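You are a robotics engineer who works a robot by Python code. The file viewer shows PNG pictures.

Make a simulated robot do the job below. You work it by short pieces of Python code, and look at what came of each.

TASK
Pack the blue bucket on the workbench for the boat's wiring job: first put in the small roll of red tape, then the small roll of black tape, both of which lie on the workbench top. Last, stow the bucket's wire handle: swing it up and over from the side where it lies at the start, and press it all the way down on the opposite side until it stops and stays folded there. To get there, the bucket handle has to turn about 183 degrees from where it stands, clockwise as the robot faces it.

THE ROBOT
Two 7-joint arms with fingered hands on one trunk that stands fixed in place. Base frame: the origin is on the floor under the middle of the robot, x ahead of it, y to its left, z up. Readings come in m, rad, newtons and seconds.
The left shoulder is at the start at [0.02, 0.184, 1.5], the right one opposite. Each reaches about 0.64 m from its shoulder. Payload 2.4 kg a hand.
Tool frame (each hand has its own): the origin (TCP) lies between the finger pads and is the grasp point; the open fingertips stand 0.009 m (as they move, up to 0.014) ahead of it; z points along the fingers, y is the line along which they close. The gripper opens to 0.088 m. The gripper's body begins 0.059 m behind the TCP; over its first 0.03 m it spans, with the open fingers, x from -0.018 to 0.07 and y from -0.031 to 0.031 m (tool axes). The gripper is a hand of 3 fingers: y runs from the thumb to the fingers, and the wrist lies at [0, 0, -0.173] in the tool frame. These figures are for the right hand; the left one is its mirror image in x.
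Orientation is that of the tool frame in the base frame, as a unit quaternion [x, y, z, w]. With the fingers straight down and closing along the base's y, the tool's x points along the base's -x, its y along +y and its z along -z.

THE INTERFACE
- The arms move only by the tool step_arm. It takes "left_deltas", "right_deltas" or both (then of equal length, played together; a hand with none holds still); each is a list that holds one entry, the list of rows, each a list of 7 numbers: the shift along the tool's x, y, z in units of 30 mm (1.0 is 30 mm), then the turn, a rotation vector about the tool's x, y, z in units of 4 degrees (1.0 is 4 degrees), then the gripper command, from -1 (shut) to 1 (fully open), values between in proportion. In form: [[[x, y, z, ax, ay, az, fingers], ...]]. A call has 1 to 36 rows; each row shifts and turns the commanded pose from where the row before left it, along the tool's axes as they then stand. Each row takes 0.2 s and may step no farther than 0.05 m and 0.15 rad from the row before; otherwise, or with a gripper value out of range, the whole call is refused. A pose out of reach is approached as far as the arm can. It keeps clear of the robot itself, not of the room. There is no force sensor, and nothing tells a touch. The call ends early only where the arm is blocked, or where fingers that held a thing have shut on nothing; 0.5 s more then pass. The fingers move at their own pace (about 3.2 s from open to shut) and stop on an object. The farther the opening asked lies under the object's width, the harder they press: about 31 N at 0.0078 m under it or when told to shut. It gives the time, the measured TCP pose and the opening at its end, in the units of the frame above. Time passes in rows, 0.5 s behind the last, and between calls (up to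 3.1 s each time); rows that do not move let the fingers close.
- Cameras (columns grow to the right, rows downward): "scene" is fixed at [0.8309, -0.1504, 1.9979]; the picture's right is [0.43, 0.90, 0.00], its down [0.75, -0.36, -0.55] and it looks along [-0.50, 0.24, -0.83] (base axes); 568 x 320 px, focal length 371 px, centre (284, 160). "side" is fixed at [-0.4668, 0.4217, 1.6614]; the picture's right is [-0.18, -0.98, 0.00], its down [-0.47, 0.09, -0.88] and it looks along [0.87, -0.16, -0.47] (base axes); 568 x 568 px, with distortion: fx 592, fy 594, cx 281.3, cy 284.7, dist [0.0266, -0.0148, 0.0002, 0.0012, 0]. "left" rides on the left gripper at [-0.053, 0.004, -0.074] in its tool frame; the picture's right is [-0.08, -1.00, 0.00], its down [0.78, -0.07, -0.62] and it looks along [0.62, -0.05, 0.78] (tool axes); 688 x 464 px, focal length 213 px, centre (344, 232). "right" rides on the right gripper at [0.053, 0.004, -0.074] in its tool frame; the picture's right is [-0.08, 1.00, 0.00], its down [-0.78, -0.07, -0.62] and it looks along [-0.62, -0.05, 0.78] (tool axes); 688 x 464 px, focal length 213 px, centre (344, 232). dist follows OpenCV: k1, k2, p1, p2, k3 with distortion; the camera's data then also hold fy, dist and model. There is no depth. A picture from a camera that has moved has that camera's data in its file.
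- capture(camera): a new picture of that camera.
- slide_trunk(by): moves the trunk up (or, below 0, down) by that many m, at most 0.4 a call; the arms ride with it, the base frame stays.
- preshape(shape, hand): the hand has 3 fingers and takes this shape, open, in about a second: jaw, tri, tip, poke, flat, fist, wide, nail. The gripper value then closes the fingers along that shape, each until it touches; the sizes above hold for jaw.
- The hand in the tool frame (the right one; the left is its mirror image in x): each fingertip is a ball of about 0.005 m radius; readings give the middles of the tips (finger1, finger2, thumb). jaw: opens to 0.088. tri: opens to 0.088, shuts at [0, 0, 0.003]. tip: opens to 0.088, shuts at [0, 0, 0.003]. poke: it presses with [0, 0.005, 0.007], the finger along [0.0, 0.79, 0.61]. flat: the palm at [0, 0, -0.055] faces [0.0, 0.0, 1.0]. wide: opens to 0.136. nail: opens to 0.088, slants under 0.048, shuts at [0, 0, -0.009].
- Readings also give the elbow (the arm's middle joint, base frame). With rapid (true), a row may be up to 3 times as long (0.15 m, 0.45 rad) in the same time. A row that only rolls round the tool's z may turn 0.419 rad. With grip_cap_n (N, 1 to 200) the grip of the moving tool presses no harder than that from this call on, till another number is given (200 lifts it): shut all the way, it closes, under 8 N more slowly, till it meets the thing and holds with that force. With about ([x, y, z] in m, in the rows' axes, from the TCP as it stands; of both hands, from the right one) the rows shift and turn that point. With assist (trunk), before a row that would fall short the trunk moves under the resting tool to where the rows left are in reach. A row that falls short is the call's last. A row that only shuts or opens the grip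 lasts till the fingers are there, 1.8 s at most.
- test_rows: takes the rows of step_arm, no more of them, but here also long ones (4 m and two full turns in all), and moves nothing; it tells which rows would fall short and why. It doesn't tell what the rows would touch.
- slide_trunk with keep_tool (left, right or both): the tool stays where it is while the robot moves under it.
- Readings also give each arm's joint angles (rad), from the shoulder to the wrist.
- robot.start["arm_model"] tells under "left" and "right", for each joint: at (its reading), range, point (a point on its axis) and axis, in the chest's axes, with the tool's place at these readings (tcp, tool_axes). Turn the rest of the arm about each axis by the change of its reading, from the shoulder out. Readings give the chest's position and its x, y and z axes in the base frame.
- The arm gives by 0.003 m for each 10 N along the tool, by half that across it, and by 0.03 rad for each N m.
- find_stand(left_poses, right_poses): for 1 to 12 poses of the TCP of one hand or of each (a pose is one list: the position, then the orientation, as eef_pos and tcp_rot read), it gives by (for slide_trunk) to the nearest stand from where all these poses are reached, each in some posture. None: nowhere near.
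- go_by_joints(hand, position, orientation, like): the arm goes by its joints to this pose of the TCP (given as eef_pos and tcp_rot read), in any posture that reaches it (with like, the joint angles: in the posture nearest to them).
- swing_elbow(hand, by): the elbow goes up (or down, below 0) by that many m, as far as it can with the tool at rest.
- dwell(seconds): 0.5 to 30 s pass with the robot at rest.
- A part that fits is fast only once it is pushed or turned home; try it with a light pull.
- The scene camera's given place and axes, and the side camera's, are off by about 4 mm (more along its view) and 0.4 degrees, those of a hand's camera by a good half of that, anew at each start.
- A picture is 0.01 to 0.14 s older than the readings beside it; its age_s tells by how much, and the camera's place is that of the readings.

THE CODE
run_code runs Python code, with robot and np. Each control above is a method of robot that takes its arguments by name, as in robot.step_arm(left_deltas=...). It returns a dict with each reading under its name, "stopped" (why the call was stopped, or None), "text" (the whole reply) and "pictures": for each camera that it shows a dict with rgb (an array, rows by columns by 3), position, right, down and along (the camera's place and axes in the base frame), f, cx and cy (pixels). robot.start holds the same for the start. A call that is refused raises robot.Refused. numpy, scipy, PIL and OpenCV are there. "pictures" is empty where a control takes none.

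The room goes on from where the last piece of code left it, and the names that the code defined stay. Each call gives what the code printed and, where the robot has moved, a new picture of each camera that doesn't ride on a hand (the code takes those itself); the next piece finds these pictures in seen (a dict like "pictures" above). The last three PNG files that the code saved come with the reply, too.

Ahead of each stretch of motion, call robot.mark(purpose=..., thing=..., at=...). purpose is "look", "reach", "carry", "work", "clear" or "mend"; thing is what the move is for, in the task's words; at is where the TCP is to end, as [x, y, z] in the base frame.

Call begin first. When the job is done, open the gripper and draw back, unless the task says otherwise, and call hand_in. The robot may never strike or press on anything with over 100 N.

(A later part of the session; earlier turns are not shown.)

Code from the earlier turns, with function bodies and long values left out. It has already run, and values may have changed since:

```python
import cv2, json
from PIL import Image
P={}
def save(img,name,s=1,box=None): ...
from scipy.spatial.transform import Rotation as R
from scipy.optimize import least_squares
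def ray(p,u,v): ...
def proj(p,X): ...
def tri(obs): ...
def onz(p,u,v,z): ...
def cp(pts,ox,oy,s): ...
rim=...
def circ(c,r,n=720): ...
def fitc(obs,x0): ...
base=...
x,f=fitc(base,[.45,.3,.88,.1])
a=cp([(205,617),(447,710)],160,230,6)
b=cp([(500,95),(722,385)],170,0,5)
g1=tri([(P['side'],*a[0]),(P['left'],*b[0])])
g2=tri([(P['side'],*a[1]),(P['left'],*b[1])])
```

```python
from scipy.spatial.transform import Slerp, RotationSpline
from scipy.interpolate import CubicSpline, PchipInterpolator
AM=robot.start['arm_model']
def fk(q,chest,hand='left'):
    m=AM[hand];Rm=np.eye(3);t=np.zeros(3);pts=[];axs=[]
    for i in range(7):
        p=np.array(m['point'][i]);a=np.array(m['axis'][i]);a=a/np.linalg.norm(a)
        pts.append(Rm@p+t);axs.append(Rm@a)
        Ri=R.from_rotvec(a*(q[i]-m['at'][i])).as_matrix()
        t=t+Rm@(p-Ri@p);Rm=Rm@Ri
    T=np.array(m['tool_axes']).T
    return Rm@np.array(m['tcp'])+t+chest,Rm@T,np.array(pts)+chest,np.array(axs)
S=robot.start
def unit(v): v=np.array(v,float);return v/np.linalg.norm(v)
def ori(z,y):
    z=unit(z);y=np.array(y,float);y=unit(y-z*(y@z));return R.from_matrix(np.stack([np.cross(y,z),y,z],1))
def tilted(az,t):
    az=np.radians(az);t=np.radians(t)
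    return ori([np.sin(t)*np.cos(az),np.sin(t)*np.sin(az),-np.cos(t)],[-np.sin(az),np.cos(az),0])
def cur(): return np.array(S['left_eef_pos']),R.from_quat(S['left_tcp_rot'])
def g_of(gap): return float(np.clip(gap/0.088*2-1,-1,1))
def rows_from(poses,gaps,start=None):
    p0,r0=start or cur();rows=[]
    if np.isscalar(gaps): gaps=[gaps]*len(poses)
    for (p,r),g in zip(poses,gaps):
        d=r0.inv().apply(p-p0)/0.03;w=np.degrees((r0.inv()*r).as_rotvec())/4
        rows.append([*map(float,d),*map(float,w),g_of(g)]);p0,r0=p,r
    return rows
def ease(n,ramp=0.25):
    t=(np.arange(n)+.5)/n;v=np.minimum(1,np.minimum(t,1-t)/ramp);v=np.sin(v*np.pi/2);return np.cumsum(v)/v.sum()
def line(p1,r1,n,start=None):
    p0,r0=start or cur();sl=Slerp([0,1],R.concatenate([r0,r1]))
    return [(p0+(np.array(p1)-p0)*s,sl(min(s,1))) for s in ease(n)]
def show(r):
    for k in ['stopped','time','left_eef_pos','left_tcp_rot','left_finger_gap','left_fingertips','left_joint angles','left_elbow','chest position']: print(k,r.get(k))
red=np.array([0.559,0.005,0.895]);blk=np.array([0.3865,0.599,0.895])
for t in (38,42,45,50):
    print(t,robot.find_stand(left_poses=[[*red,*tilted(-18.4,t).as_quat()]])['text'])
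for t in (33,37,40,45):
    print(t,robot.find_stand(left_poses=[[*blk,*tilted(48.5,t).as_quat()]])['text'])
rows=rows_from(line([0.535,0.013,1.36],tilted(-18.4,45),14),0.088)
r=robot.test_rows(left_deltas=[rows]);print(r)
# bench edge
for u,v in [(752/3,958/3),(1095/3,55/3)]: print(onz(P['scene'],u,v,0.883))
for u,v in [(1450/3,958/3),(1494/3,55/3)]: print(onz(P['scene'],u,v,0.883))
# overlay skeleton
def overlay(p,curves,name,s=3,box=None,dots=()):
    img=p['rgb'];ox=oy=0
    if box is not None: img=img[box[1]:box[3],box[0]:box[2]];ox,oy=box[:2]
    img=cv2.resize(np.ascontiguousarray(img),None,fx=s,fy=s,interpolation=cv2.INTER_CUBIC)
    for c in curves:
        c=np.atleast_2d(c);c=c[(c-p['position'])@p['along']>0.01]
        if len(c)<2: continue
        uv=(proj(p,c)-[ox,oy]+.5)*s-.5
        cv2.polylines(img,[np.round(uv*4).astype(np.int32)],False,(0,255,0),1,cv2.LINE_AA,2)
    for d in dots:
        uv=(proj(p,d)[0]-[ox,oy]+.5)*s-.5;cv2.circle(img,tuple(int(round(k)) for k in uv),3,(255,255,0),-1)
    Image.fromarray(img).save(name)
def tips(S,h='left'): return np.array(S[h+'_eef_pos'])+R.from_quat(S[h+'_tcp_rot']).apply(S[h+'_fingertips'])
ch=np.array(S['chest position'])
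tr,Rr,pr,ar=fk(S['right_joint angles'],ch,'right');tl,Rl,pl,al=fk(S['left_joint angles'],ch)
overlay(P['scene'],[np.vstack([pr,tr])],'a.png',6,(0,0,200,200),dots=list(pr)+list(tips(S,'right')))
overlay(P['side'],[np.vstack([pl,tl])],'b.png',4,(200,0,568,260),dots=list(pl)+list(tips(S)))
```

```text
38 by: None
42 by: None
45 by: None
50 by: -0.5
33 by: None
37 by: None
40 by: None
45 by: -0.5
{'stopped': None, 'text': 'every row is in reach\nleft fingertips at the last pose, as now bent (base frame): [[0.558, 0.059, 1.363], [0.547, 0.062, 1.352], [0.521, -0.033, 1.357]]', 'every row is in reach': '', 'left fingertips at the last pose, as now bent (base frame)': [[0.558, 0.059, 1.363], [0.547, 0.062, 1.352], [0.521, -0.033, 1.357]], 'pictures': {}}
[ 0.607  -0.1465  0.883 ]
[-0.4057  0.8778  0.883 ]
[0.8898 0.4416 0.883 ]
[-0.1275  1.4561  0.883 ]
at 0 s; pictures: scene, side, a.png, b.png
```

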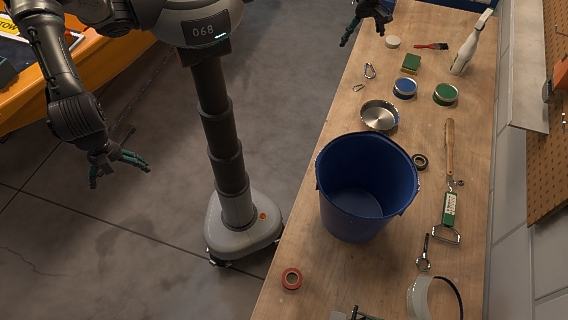

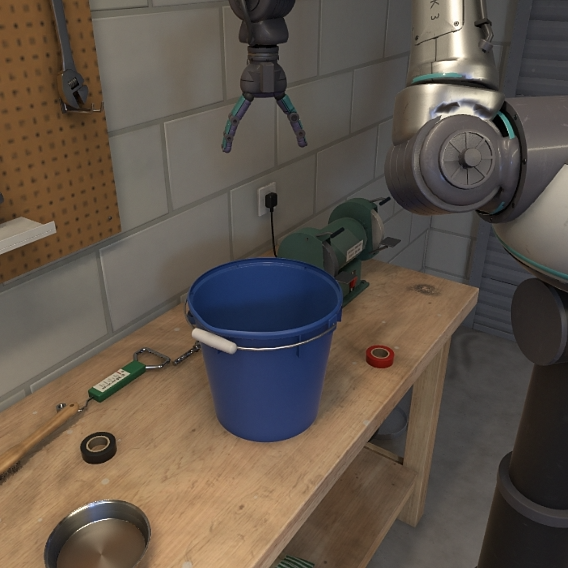

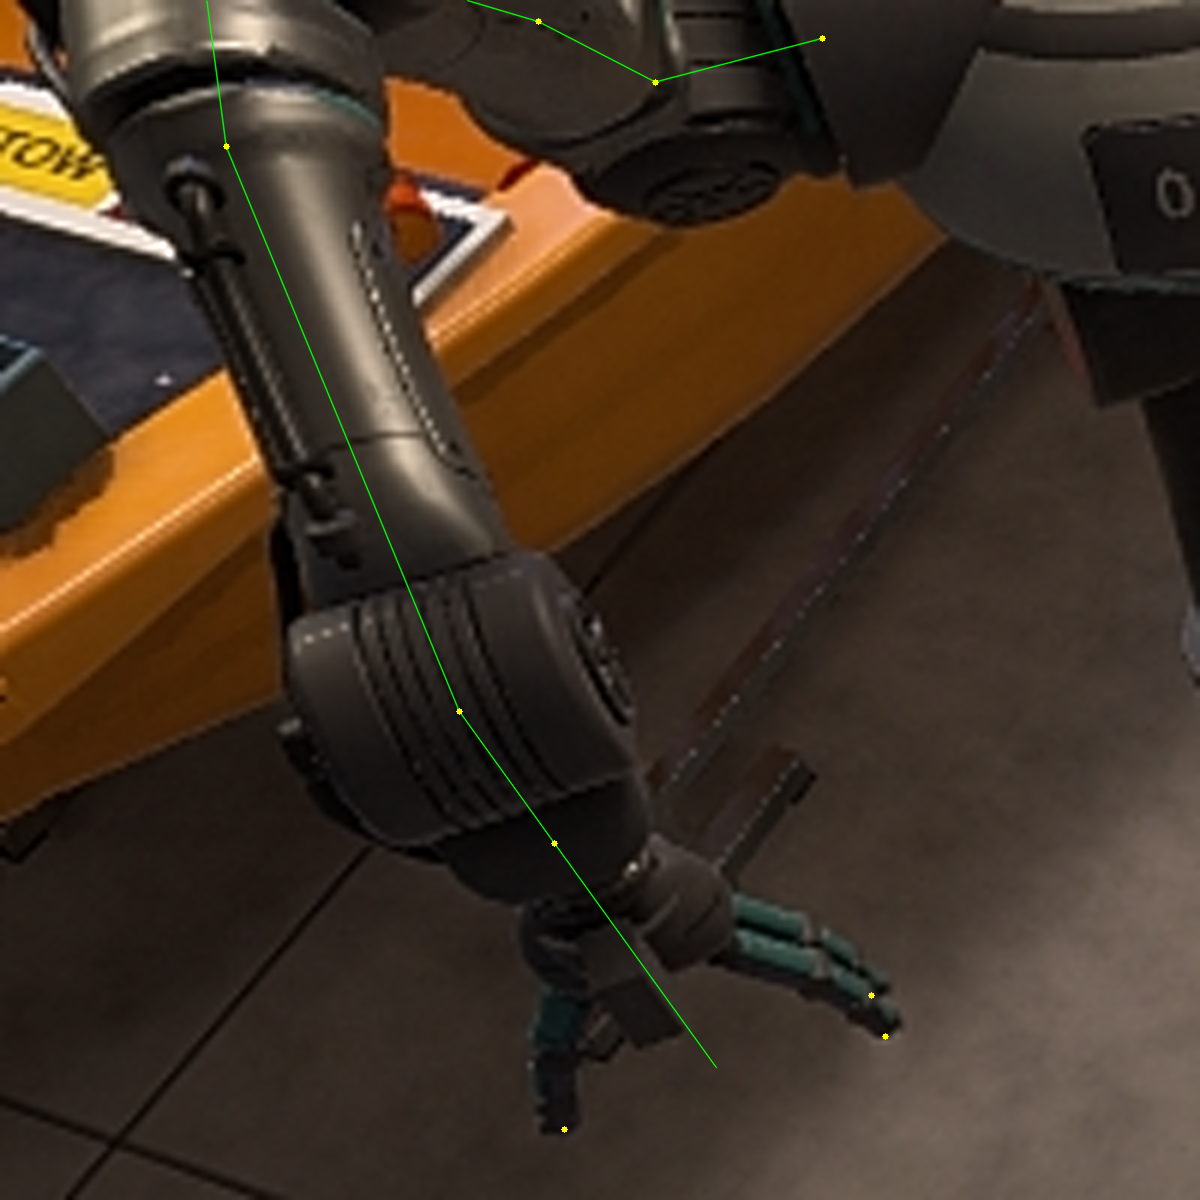

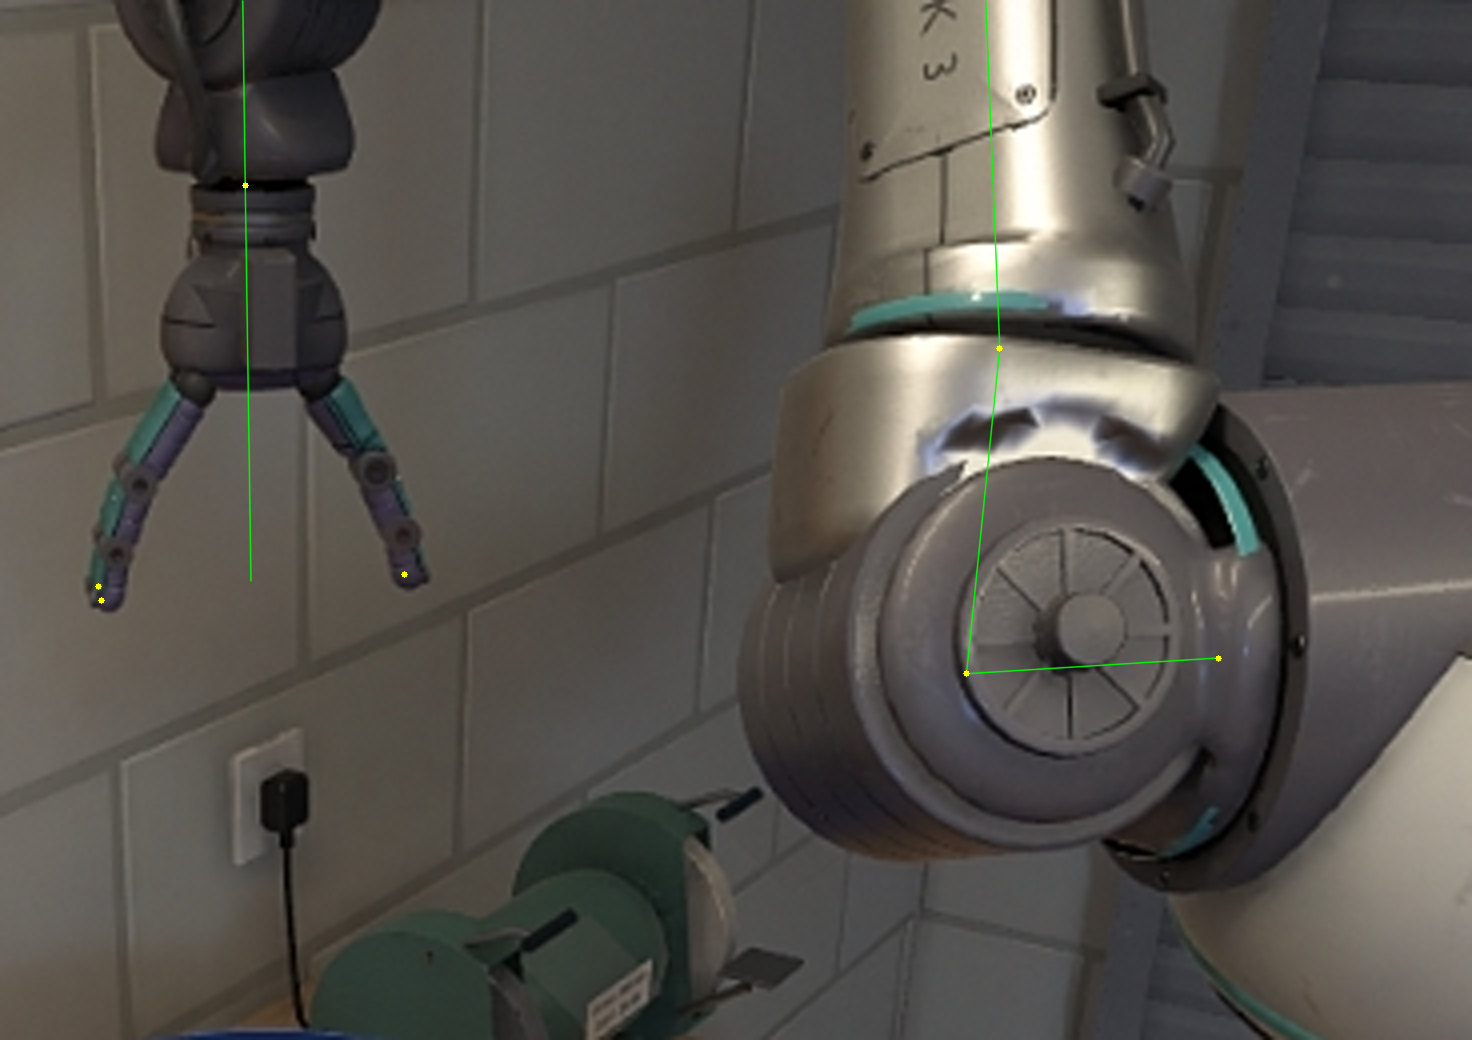

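```python
sh=np.array([0.0196,0.1844,0.0002])+ch
for q4 in (0.035,0.2,0.4,0.6,0.8,1.0):
    q=np.array(S['left_joint angles']);q[3]=q4;print(q4,np.linalg.norm(fk(q,ch)[2][5]-sh))
for nm,T,az,ts in (('red',red,-18.4,(38,41,44,47)),('blk',blk,48.5,(33,36,39,42))):
  for t in ts:
    p=T.copy();p[2]=1.36;r_=tilted(az,t)
    w=p-r_.apply([0,0,.173])
    print(nm,t,round(np.linalg.norm(w-sh),4),robot.test_rows(left_deltas=[rows_from(line(p,r_,16),0.088)])['text'][:200])
```

```text
0.035 0.46091101628503484
0.2 0.46299871499405715
0.4 0.46131373799884784
0.6 0.45502685351276706
0.8 0.44420119060809643
1.0 0.4289454967446682
red 38 0.4612 every row is in reach
left fingertips at the last pose, as now bent (base frame): [[0.582, 0.051, 1.362], [0.57, 0.055, 1.352], [0.545, -0.041, 1.357]]
red 41 0.4543 every row is in reach
left fingertips at the last pose, as now bent (base frame): [[0.582, 0.051, 1.363], [0.57, 0.055, 1.352], [0.545, -0.041, 1.358]]
red 44 0.4477 every row is in reach
left fingertips at the last pose, as now bent (base frame): [[0.582, 0.051, 1.363], [0.571, 0.054, 1.352], [0.545, -0.041, 1.357]]
red 47 0.4417 every row is in reach
left fingertips at the last pose, as now bent (base frame): [[0.582, 0.051, 1.363], [0.571, 0.054, 1.352], [0.545, -0.041, 1.357]]
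blk 33 0.4599 every row is in reach
left fingertips at the last pose, as now bent (base frame): [[0.354, 0.639, 1.362], [0.345, 0.629, 1.353], [0.424, 0.569, 1.357]]
blk 36 0.4524 every row is in reach
left fingertips at the last pose, as now bent (base frame): [[0.354, 0.639, 1.361], [0.345, 0.629, 1.352], [0.424, 0.569, 1.357]]
blk 39 0.4452 every row is in reach
left fingertips at the last pose, as now bent (base frame): [[0.354, 0.639, 1.362], [0.345, 0.63, 1.352], [0.424, 0.569, 1.357]]
blk 42 0.4384 every row is in reach
left fingertips at the last pose, as now bent (base frame): [[0.354, 0.639, 1.363], [0.346, 0.63, 1.352], [0.424, 0.569, 1.357]]
at 0 s; pictures: scene, side
```

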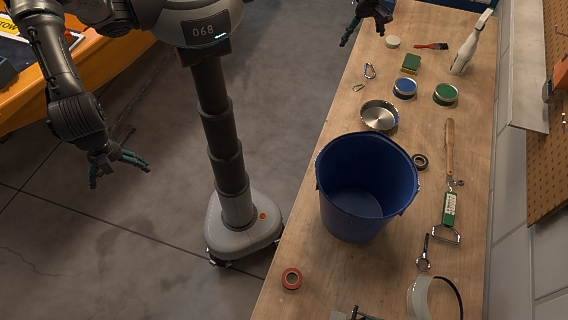

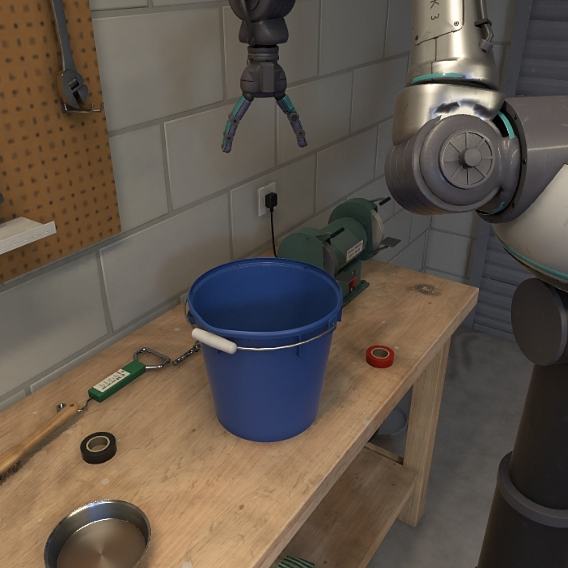

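```python
def go(poses,gaps,start=None,**kw):
    global S
    rows=rows_from(poses,gaps,start)
    r=robot.step_arm(left_deltas=[rows],**kw);S={**S,**r};show(r);return r
def trunk(by,**kw):
    global S
    r=robot.slide_trunk(by=by,**kw);S={**S,**r};show(r);return r
def cap(c='left'):
    r=robot.capture(camera=c);return r['pictures'][c]
robot.mark(purpose='reach',thing='small roll of red tape',at=[0.559,0.005,0.897])
r=go(line([0.548,0.009,1.39],tilted(-18.4,44),13),0.088)
print(r['text'])
C=np.array([0.4517,0.2784])
_,_,pl,_=fk(S['left_joint angles'],np.array(S['chest position']))
print(pl,np.linalg.norm(pl[:,:2]-C,axis=1))
L1=cap();save(L1['rgb'],'a.png',2)
```

```text
stopped None
time 3.1
left_eef_pos [0.5478, 0.01, 1.3892]
left_tcp_rot [0.147, 0.916, -0.058, 0.368]
left_finger_gap 0.0881
left_fingertips [[-0.0086, 0.049, 0.003], [0.0076, 0.0495, 0.0032], [0.0004, -0.0501, 0.0019]]
left_joint angles [2.056, -0.38, -0.061, 0.899, 0.456, -0.391, 1.3]
left_elbow [0.2299, 0.0967, 1.5829]
chest position [0.0007, 0.0007, 1.5008]
time: 3.1
left_eef_pos: [0.5478, 0.01, 1.3892]
left_tcp_rot: [0.147, 0.916, -0.058, 0.368]
left_finger_gap: 0.0881
left_shape: jaw
left_fingertips: [[-0.0086, 0.049, 0.003], [0.0076, 0.0495, 0.0032], [0.0004, -0.0501, 0.0019]]
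left_joint angles: [2.056, -0.38, -0.061, 0.899, 0.456, -0.391, 1.3]
left_elbow: [0.2299, 0.0967, 1.5829]
right_eef_pos: [0.3713, -0.2737, 1.3965]
right_tcp_rot: [0.0, 1.0, 0.0, 0.0]
right_finger_gap: 0.0881
right_shape: jaw
right_fingertips: [[0.0084, 0.0488, 0.0041], [-0.0088, 0.049, 0.0045], [0.0002, -0.0493, 0.0034]]
right_joint angles: [2.52, 0.351, 0.023, 1.522, -0.354, -1.004, -1.566]
right_elbow: [0.1717, -0.2674, 1.6667]
left joints allow a turn about the tool's z of: [5.236, -1.745]
trunk travel left (down, up): [-0.714, 0.116]
chest position: [0.0007, 0.0007, 1.5008]
chest axes: [[1.0, 0.0, -0.0003], [0.0, 1.0, 0.0001], [0.0003, -0.0001, 1.0]]
[[0.0203 0.1239 1.501 ]
 [0.0203 0.1851 1.501 ]
 [0.0793 0.1585 1.5321]
 [0.2296 0.0979 1.5818]
 [0.3015 0.0761 1.5757]
 [0.4353 0.0482 1.5138]
 [0.4715 0.0362 1.4741]] [0.4582 0.4414 0.3912 0.2862 0.2519 0.2308 0.243 ]
at 3 s; pictures: scene, side, a.png
```

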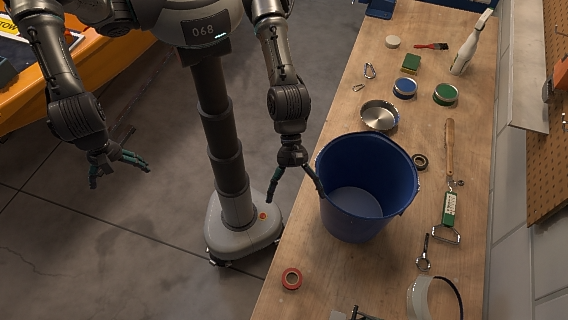

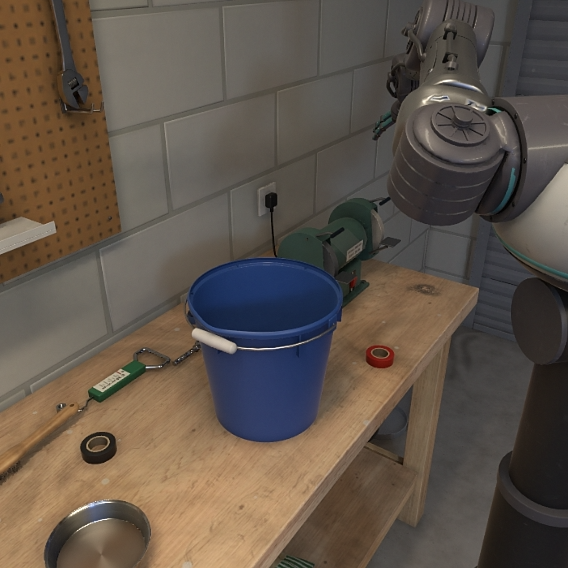

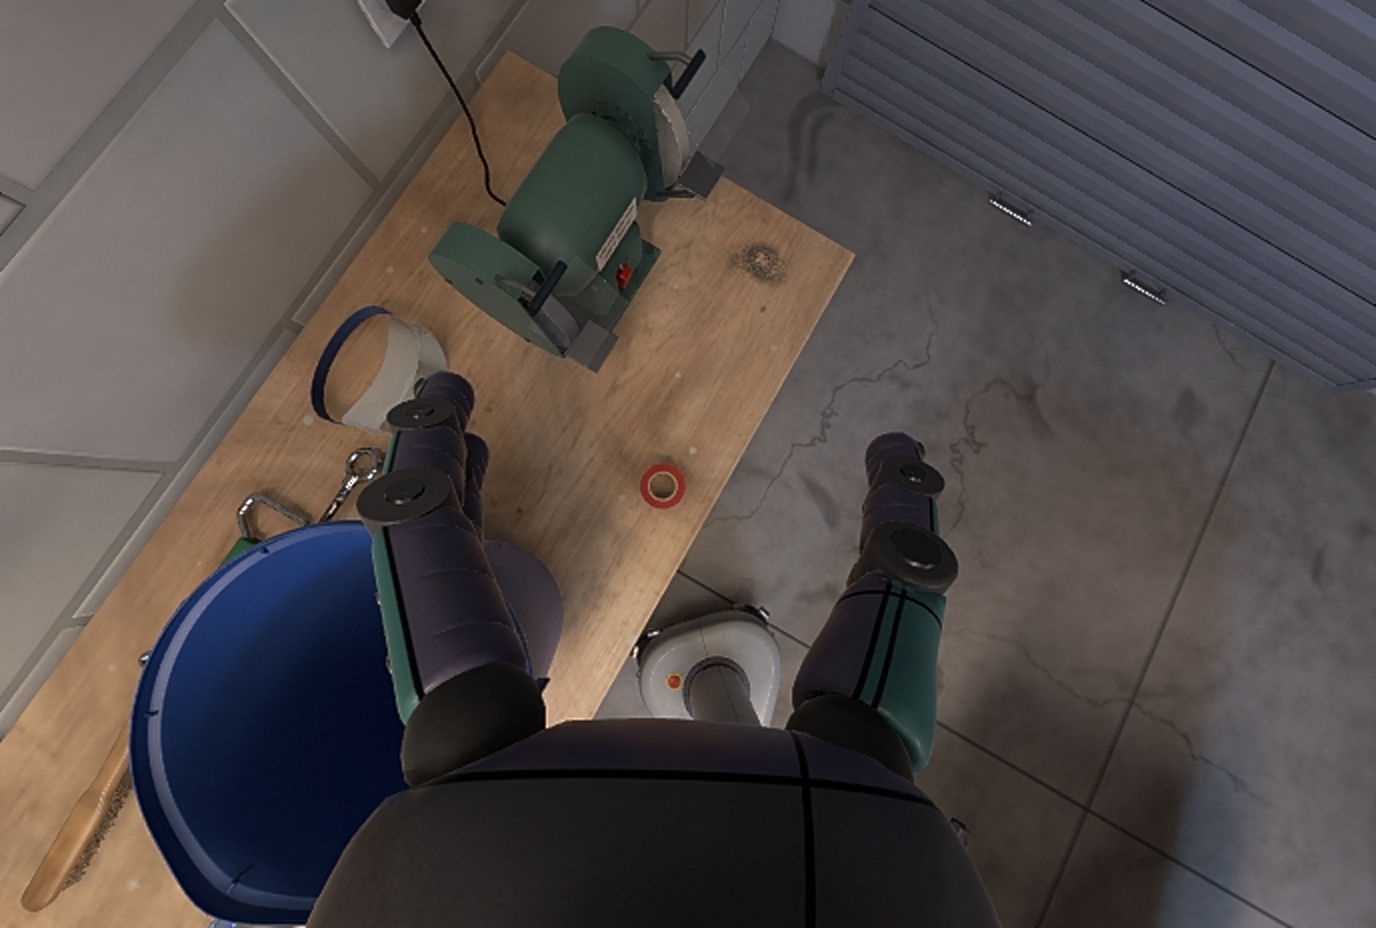

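```python
r=trunk(-0.4)
L2=cap();save(L2['rgb'],'a.png',2)
print({k:v for k,v in L2.items() if k!='rgb'})
```

```text
stopped None
time 8.5
left_eef_pos [0.5491, 0.0092, 0.9892]
left_tcp_rot [0.148, 0.916, -0.058, 0.368]
left_finger_gap 0.0881
left_fingertips [[-0.0086, 0.049, 0.003], [0.0076, 0.0495, 0.0032], [0.0004, -0.0501, 0.0019]]
left_joint angles [2.059, -0.363, -0.026, 0.895, 0.379, -0.389, 1.346]
left_elbow [0.2302, 0.0996, 1.1857]
chest position [0.0002, 0.0005, 1.1001]
{'position': array([0.539 , 0.0183, 1.0781]), 'right': array([-0.2537, -0.9656,  0.0576]), 'down': array([-0.9644,  0.2478, -0.0926]), 'along': array([ 0.0752, -0.079 , -0.9941]), 'f': 212.6, 'cx': 344.0, 'cy': 232.0, 'age_s': 0.051}
at 9 s; pictures: scene, side, a.png
```

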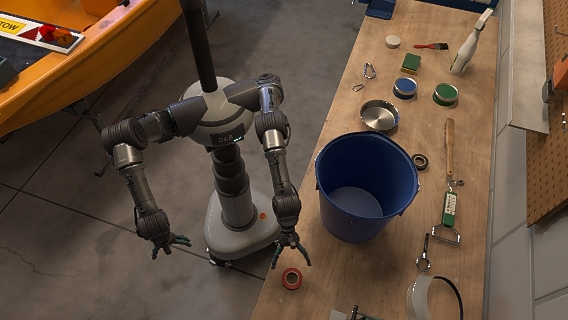

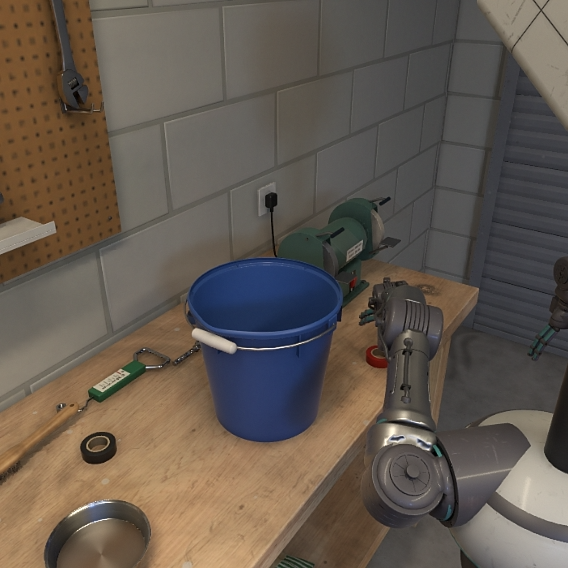

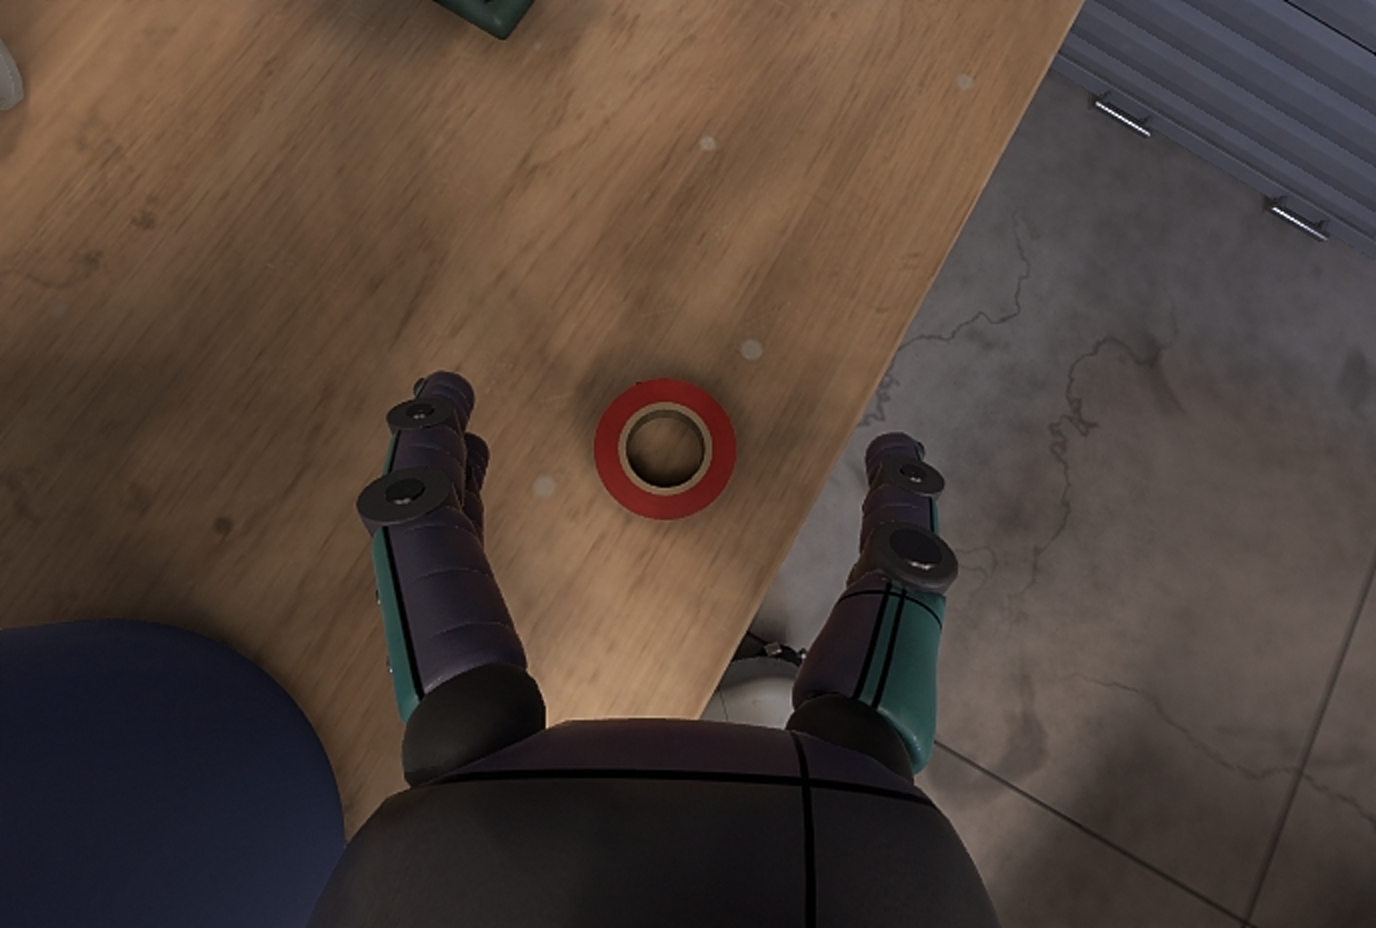

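```python
IM={'scene':('scene',P['scene']),'side':('side',P['side']),'R0':('right',P['right']),'L0':('left',P['left']),'L1':('left',L1),'L2':('left',L2)}
def c1(x,y,s,ox=0,oy=0): return (ox+(x+.5)/s-.5,oy+(y+.5)/s-.5)
FT={ # name: (on table?, obs)
'A':(1,{'side':c1(1420,706,6,160,230),'scene':c1(843,902,3),'R0':c1(36,939,6,420,20),'L1':c1(692,450,2),'L2':c1(751,349,2)}),
'B':(1,{'side':c1(1167,798,6,160,230),'R0':c1(295,838,6,420,20),'L1':c1(622,497,2),'L2':c1(544,486,2)}),
'C':(1,{'side':c1(1343,551,6,160,230),'L1':c1(677,375,2),'L2':c1(708,143,2)}),
'D':(1,{'side':c1(1316,945,3),'L1':c1(773,348,2),'L2':c1(964,82,2)}),
'E':(1,{'scene':c1(1056,771,3),'R0':c1(590,853,6,420,20),'L2':c1(223,525,2)}),
'F':(1,{'side':c1(316,1444,3),'L0':c1(286,331,5,170,0)}),
'G':(1,{'scene':c1(1074,80,8,295,115),'L0':c1(333,171,2)}),
'H':(1,{'scene':c1(404,86,8,295,115),'L0':c1(576,299,2)}),
'I':(1,{'side':c1(724,1521,3),'L0':c1(745,600,5,170,0)}),
'K':(1,{'side':c1(1289,909,3),'L1':c1(763,309,2)}),
'red':(0,{'L2':c1(665.5,448.5,2),'L1':c1(662,486,2),'scene':c1(876,833,3),'side':c1(1321,738,6,160,230),'R0':c1(183,866,6,420,20)}),
'blk':(0,{'scene':c1(998,371,8,295,115),'side':c1(294,1328,3),'L0':c1(186,105,5,170,0)}),
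}
t0=tips(robot.start);t0r=tips(robot.start,'right')
KN=[('side',c1(108,596,4,200,0),t0[1]),('side',c1(409,572,4,200,0),t0[2]),('L0',c1(448,396,2),t0[0]),('L0',c1(892,457,2),t0[2]),
    ('scene',c1(560,1120,6),t0r[2]),('scene',c1(885,1024,6),t0r[1])]
cams=['scene','side','left','right']
def corr(p,d):
    M=np.stack([p['right'],p['down'],p['along']],1);M2=M@R.from_rotvec(d[3:]).as_matrix()
    return {**p,'position':p['position']+M@d[:3],'right':M2[:,0],'down':M2[:,1],'along':M2[:,2]}
def bundle():
    names=list(FT);X0=[tri([(IM[k][1],*uv) for k,uv in FT[n][1].items()])[0] for n in names]
    def res(x,v=False):
        D={c:x[6*i:6*i+6] for i,c in enumerate(cams)};zt=x[24];X=x[25:].reshape(-1,3);o=[]
        I={k:corr(p,D[c]) for k,(c,p) in IM.items()}
        for c in cams:
            k=1 if c in('scene','side') else .55
            o+=list(D[c][:3]/(k*np.array([.003,.003,.005])))+list(D[c][3:]/(k*np.radians(.35)+.001))
        for n,Xi in zip(names,X):
            if FT[n][0]: o.append((Xi[2]-zt)/.0002)
            for k,uv in FT[n][1].items():
                e=proj(I[k],Xi)[0]-uv;o+=list(e/.5)
                if v: print(n,k,e.round(1),end='; ')
        for k,uv,Xi in KN:
            e=proj(I[k],Xi)[0]-uv;o+=list(e/(2 if k[0]=='L' else 1))
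            if v: print('tip',k,e.round(1),end='; ')
        return np.array(o)
    s=least_squares(res,np.r_[np.zeros(24),.883,np.ravel(X0)],loss='soft_l1',x_scale=0.003)
    res(s.x,True);print()
    cov=np.linalg.inv(s.jac.T@s.jac);print('zt',s.x[24],np.sqrt(cov[24,24]))
    return {c:s.x[6*i:6*i+6] for i,c in enumerate(cams)},s.x[24],dict(zip(names,s.x[25:].reshape(-1,3)))
D,zt,XF=bundle();print(D);print(XF)
p=corr(L2,D['left'])
print(np.linalg.norm(onz(p,*c1(594,449,2),XF['red'][2])-onz(p,*c1(737,449,2),XF['red'][2])),onz(p,*c1(665.5,448.5,2),XF['red'][2]))
```

```text
A side [-0.2  0. ]; A scene [ 0.1 -0.1]; A R0 [0.2 0.2]; A L1 [ 0.2 -0.2]; A L2 [0.1 0.1]; B side [-0.1  0.3]; B R0 [0.2 0.1]; B L1 [0.2 0.2]; B L2 [ 0.1 -0.1]; C side [-0.2  0.2]; C L1 [ 0.4 -0.1]; C L2 [-0. -0.]; D side [ 0.1 -0.2]; D L1 [-0.  -0.3]; D L2 [-0.1  0.1]; E scene [-0.2  0. ]; E R0 [-0.5 -0.2]; E L2 [-0.1 -0. ]; F side [-0.  -0.2]; F L0 [0.  0.2]; G scene [-0.2  0. ]; G L0 [-0.1 -0. ]; H scene [0.2 0.3]; H L0 [0.  0.3]; I side [-0.  0.]; I L0 [ 0.1 -0. ]; K side [ 0.1 -0.1]; K L1 [-0.1  0.1]; red L2 [-0. -0.]; red L1 [ 0.3 -0.1]; red scene [0.  0.1]; red side [0.  0.1]; red R0 [0.3 0. ]; blk scene [ 0.3 -0.5]; blk side [0.4 0.2]; blk L0 [-0.1 -0.1]; tip side [-0.1 -0.4]; tip side [ 0.2 -0.8]; tip L0 [ 0.1 -2.1]; tip L0 [-0.3  1.8]; tip scene [-0.  -0.3]; tip scene [-0.6  0.5]; 
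zt 0.8804083444651244 0.0014624648197900253
{'scene': array([-0.0005,  0.0003, -0.0019, -0.002 ,  0.0028, -0.0045]), 'side': array([ 0.0001, -0.0018, -0.0016, -0.0049, -0.0025, -0.0011]), 'left': array([ 0.0019, -0.0004, -0.0051,  0.    ,  0.007 , -0.0003]), 'right': array([ 0.0015,  0.0006, -0.    , -0.003 ,  0.006 ,  0.0014])}
{'A': array([ 0.6015, -0.0457,  0.8804]), 'B': array([0.5607, 0.0674, 0.8804]), 'C': array([ 0.7129, -0.0531,  0.8804]), 'D': array([ 0.7198, -0.2013,  0.8804]), 'E': array([0.5789, 0.2064, 0.8804]), 'F': array([0.3117, 0.5862, 0.8804]), 'G': array([0.2587, 0.7481, 0.8804]), 'H': array([0.1252, 0.4541, 0.8804]), 'I': array([0.2142, 0.3632, 0.8804]), 'K': array([ 0.7803, -0.2026,  0.8804]), 'red': array([0.5613, 0.0089, 0.9   ]), 'blk': array([0.3869, 0.6013, 0.8999])}
0.06197491008113724 [0.5613 0.0089 0.9   ]
at 9 s; pictures: none, as the robot has not moved
```

```python
def capc(c='left'):
    p=cap(c);q=corr(p,D[c]);q['raw']=p;return q
rG=tilted(-18.0,44);d=np.array([np.cos(np.radians(-18)),np.sin(np.radians(-18)),0])
pG=np.array([0.5613,0.0089,0.8950])-0.002*d
ps=line(pG,rG,9);gs=np.linspace(0.088,0.076,9)
print(robot.test_rows(left_deltas=[rows_from(ps,gs)])['text'])
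robot.mark(purpose='reach',thing='small roll of red tape',at=list(map(float,pG)))
r=go(ps,gs)
print(tips(S))
L3=capc();sc=capc('scene');sd=capc('side')
overlay(L3,[circ([0.5613,0.0089,0.9],0.031)],'a.png',4,(180,120,500,330),dots=list(tips(S)))
overlay(sc,[],'b.png',12,(255,235,335,305),dots=list(tips(S)))
rr=capc('right');save(rr['rgb'],'c.png',2)
```

```text
every row is in reach
left fingertips at the last pose, as now bent (base frame): [[0.583, 0.055, 0.898], [0.572, 0.059, 0.887], [0.546, -0.037, 0.893]]
stopped None
time 10.6
left_eef_pos [0.5595, 0.0139, 0.8933]
left_tcp_rot [0.147, 0.914, -0.06, 0.372]
left_finger_gap 0.0757
left_fingertips [[-0.0076, 0.0429, 0.0034], [0.0079, 0.0434, 0.004], [0.0003, -0.0425, 0.0022]]
left_joint angles [1.705, -0.349, -0.112, 0.644, 0.356, -0.293, 1.349]
left_elbow [0.2499, 0.1047, 1.1048]
chest position [0.0002, 0.0005, 1.1002]
[[ 0.5804  0.0522  0.8962]
 [ 0.5704  0.056   0.8849]
 [ 0.5474 -0.0269  0.8915]]
at 11 s; pictures: scene, side, a.png, b.png, c.png
```

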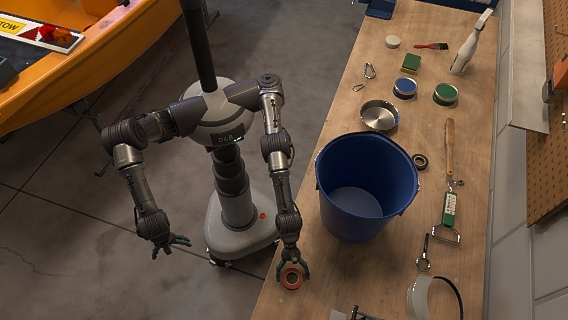

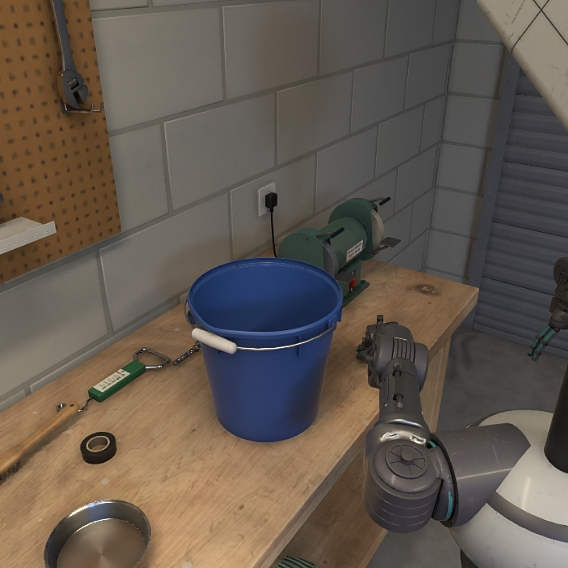

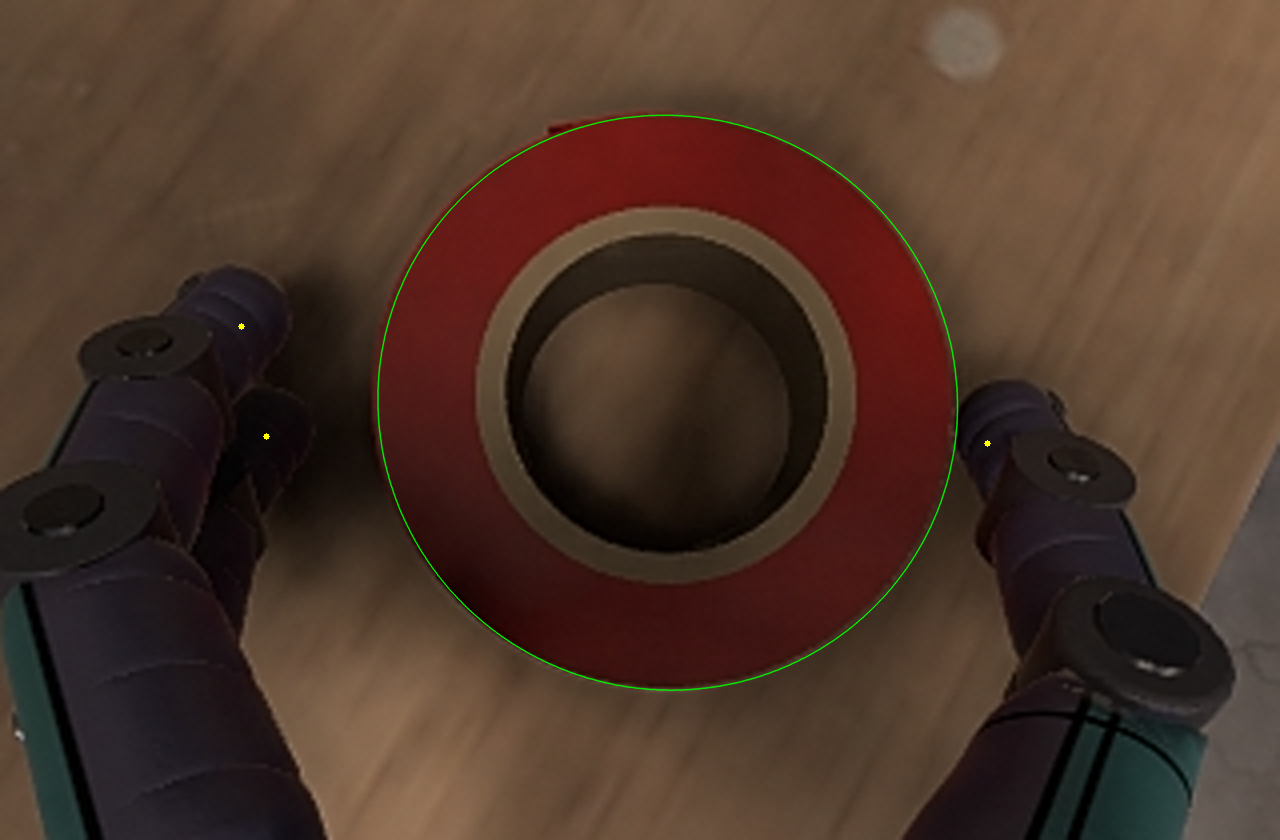

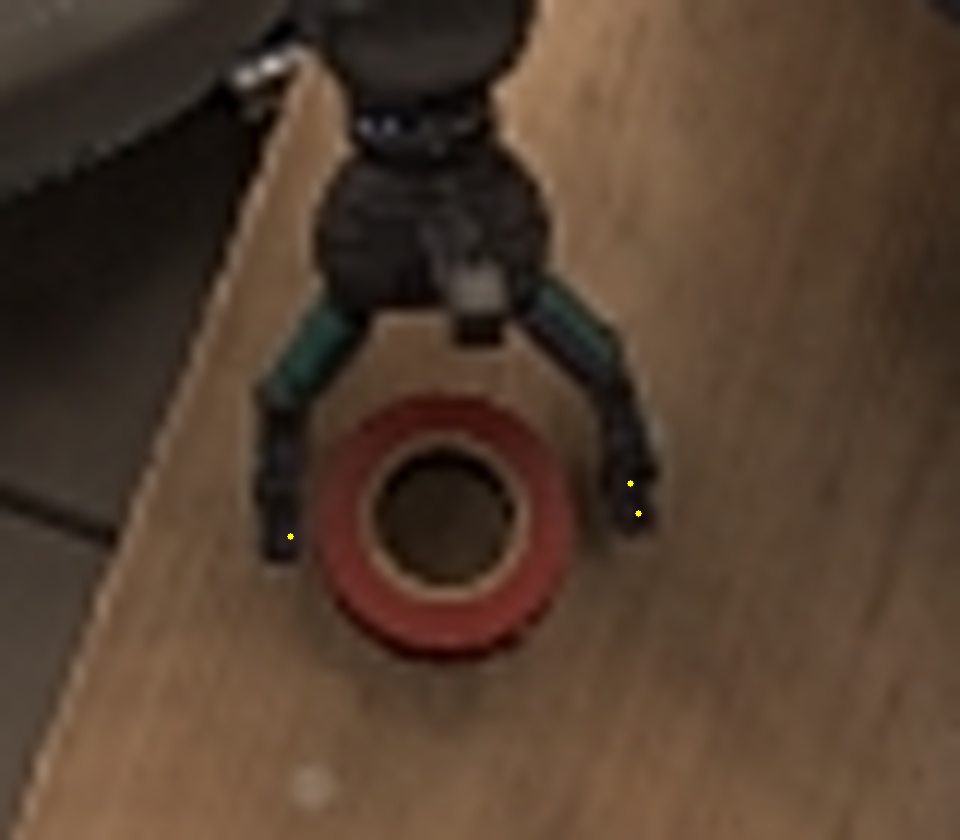

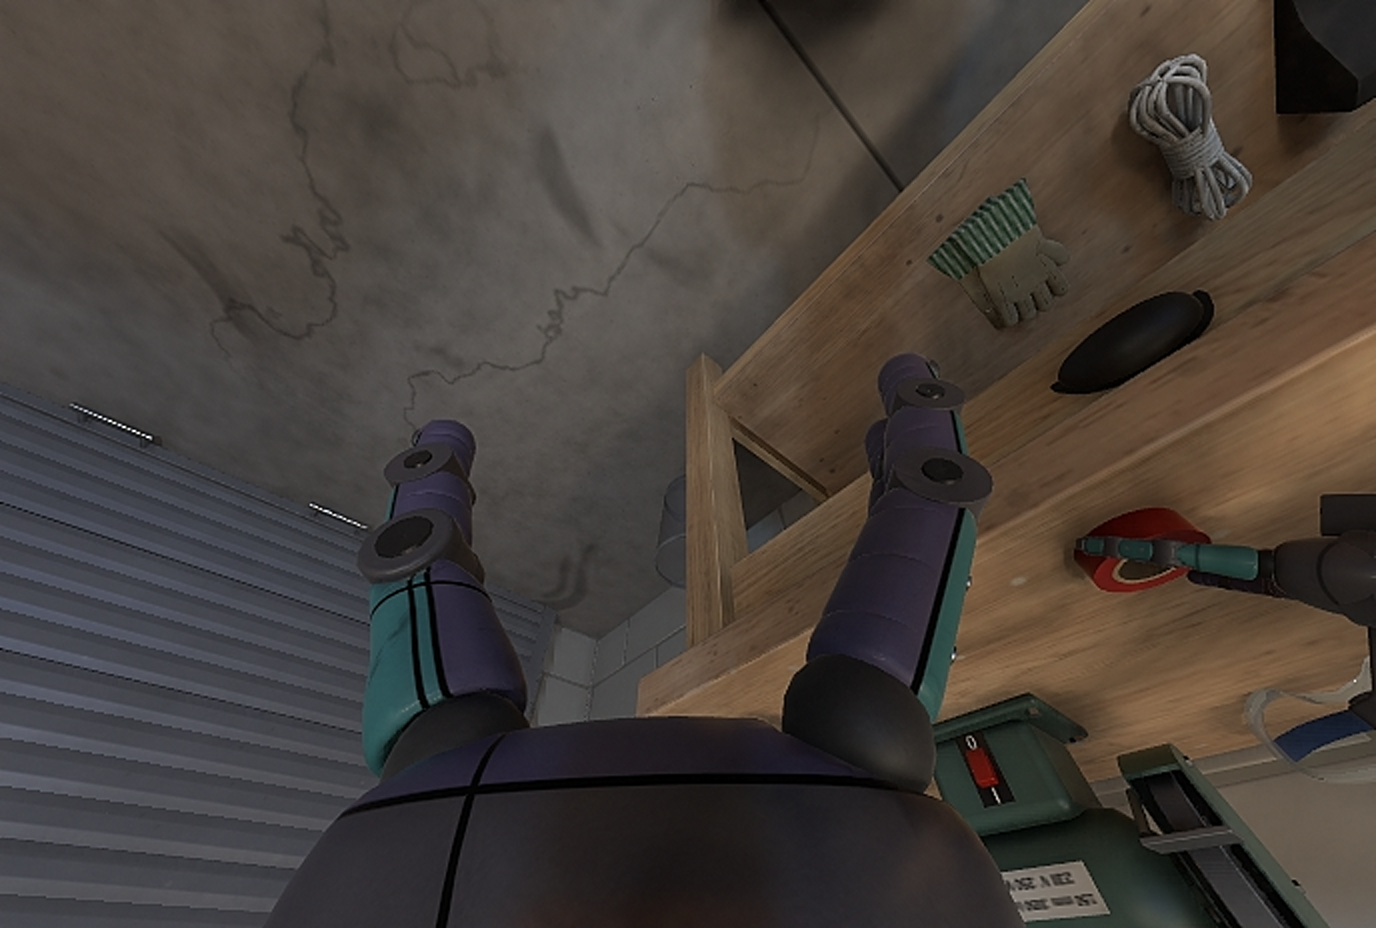

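```python
p0,r0=cur()
p1=p0+r0.apply([0,-0.003,0])+[0,0,0.0007]
r=go([(p1,r0),(p1,r0)],[0.070,0.0],grip_cap_n=14)
print(tips(S))
L4=capc()
overlay(L4,[circ([0.5613,0.0089,0.9],0.031)],'a.png',4,(180,120,500,330),dots=list(tips(S)))
```

```text
stopped None
time 12.5
left_eef_pos [0.5579, 0.0102, 0.8949]
left_tcp_rot [0.148, 0.915, -0.06, 0.371]
left_finger_gap 0.0531
left_fingertips [[-0.0076, 0.0315, 0.0037], [0.0081, 0.0304, 0.003], [-0.0001, -0.0344, 0.0032]]
left_joint angles [1.71, -0.36, -0.115, 0.651, 0.358, -0.293, 1.358]
left_elbow [0.2459, 0.1035, 1.1067]
chest position [0.0001, 0.0005, 1.1002]
[[ 0.5755  0.0376  0.8975]
 [ 0.5639  0.0402  0.8871]
 [ 0.5492 -0.0232  0.8927]]
at 13 s; pictures: scene, side, a.png
```

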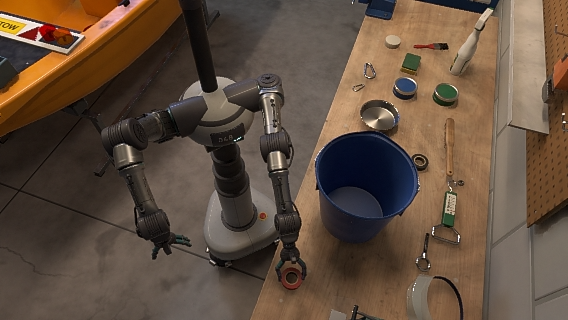

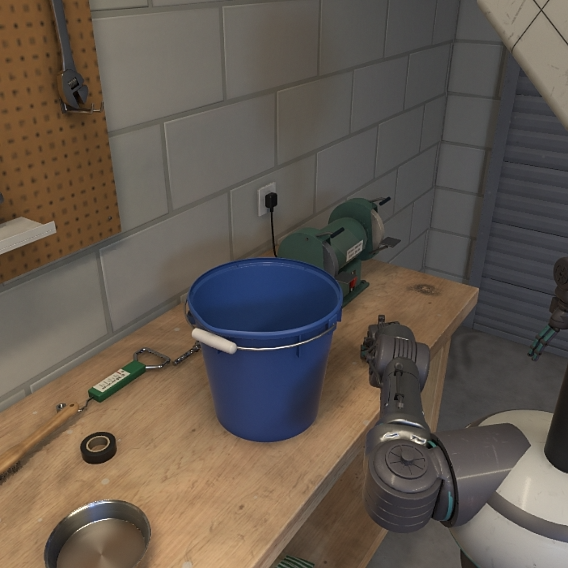

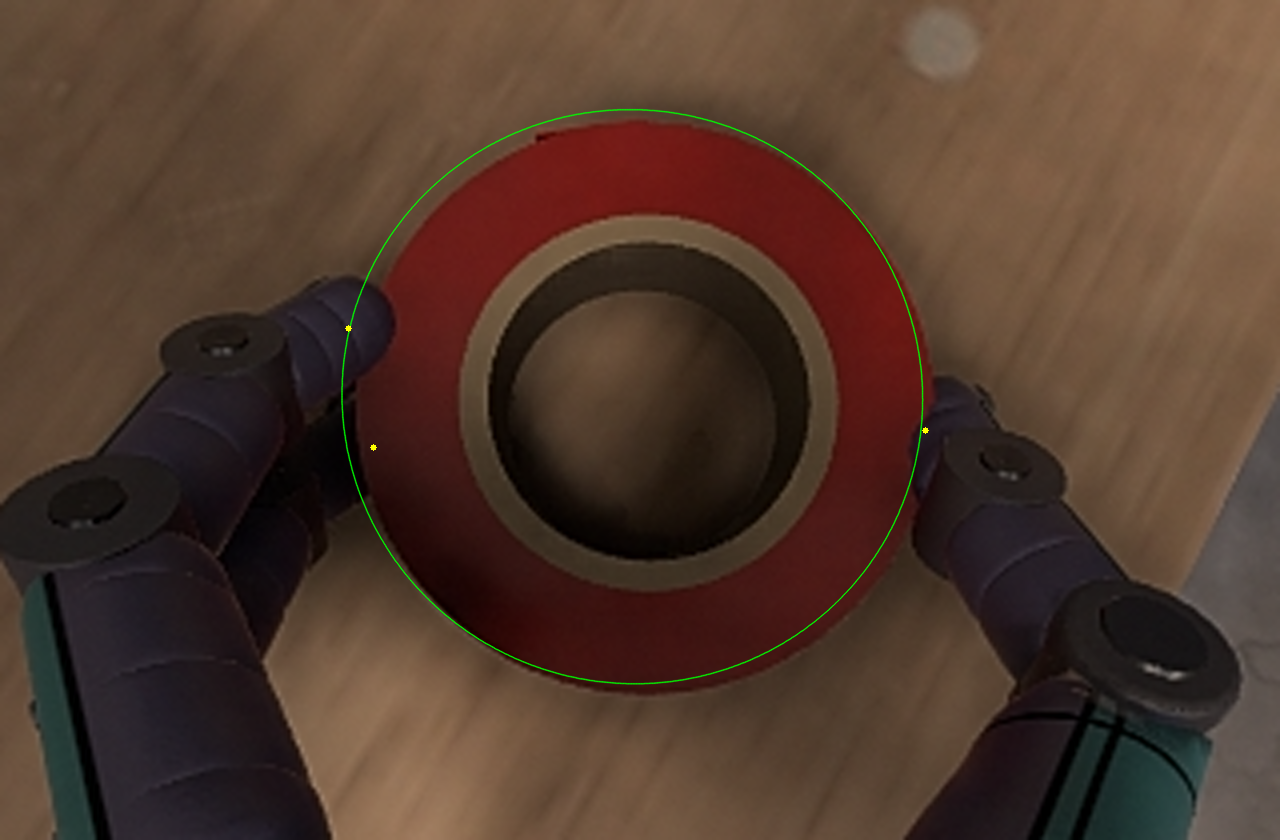

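```python
PC={'scene':corr(P['scene'],D['scene']),'side':corr(P['side'],D['side']),'left':corr(P['left'],D['left']),'right':corr(P['right'],D['right']),'L1':corr(L1,D['left'])}
def fitc(obs,x0):
    def res(x):
        return [np.hypot(*(onz(PC[c],u,v,x[2])[:2]-x[:2]))-x[3] for c,pts in obs.items() for u,v in pts]
    s=least_squares(res,x0,loss='soft_l1',f_scale=0.002);return s.x,np.array(s.fun)
x,f=fitc(rim,[.45,.3,1.13,.13]);print(x,f);rimx=x
x,f=fitc(base,[.45,.3,.88,.1]);print(x,f)
g1=tri([(PC['side'],*a[0]),(PC['left'],*b[0])]);g2=tri([(PC['side'],*a[1]),(PC['left'],*b[1])]);print(g1,g2)
cs=[circ(rimx[:3],rimx[3])]
overlay(PC['side'],cs,'a.png',6,(160,230,410,460))
overlay(PC['scene'],cs,'b.png',8,(295,115,445,255))
overlay(PC['L1'],cs,'c.png',5,(50,240,300,464))
```

```text
[0.4523 0.2814 1.1419 0.1364] [ 0.0022 -0.0012 -0.0066 -0.      0.0021 -0.001   0.0003  0.0003  0.0004
 -0.0009  0.0003  0.0001 -0.0014  0.001  -0.0007 -0.0029 -0.0036  0.0019
  0.0003  0.0001 -0.0004  0.0008  0.0052  0.0013 -0.0007 -0.0006  0.0023
  0.0002 -0.0021  0.007   0.0002 -0.002  -0.0002]
[0.4526 0.2833 0.8808 0.1012] [-0.0001 -0.0003 -0.0007 -0.0007  0.0001 -0.0003  0.0012 -0.0015 -0.0103
 -0.0041  0.0012  0.0022 -0.0009  0.0041  0.0027  0.0009]
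(array([0.3807, 0.414 , 1.1176]), [0.0006, 0.0006]) (array([0.3208, 0.3525, 1.1193]), [0.0009, 0.0009])
at 13 s; pictures: a.png, b.png, c.png
```

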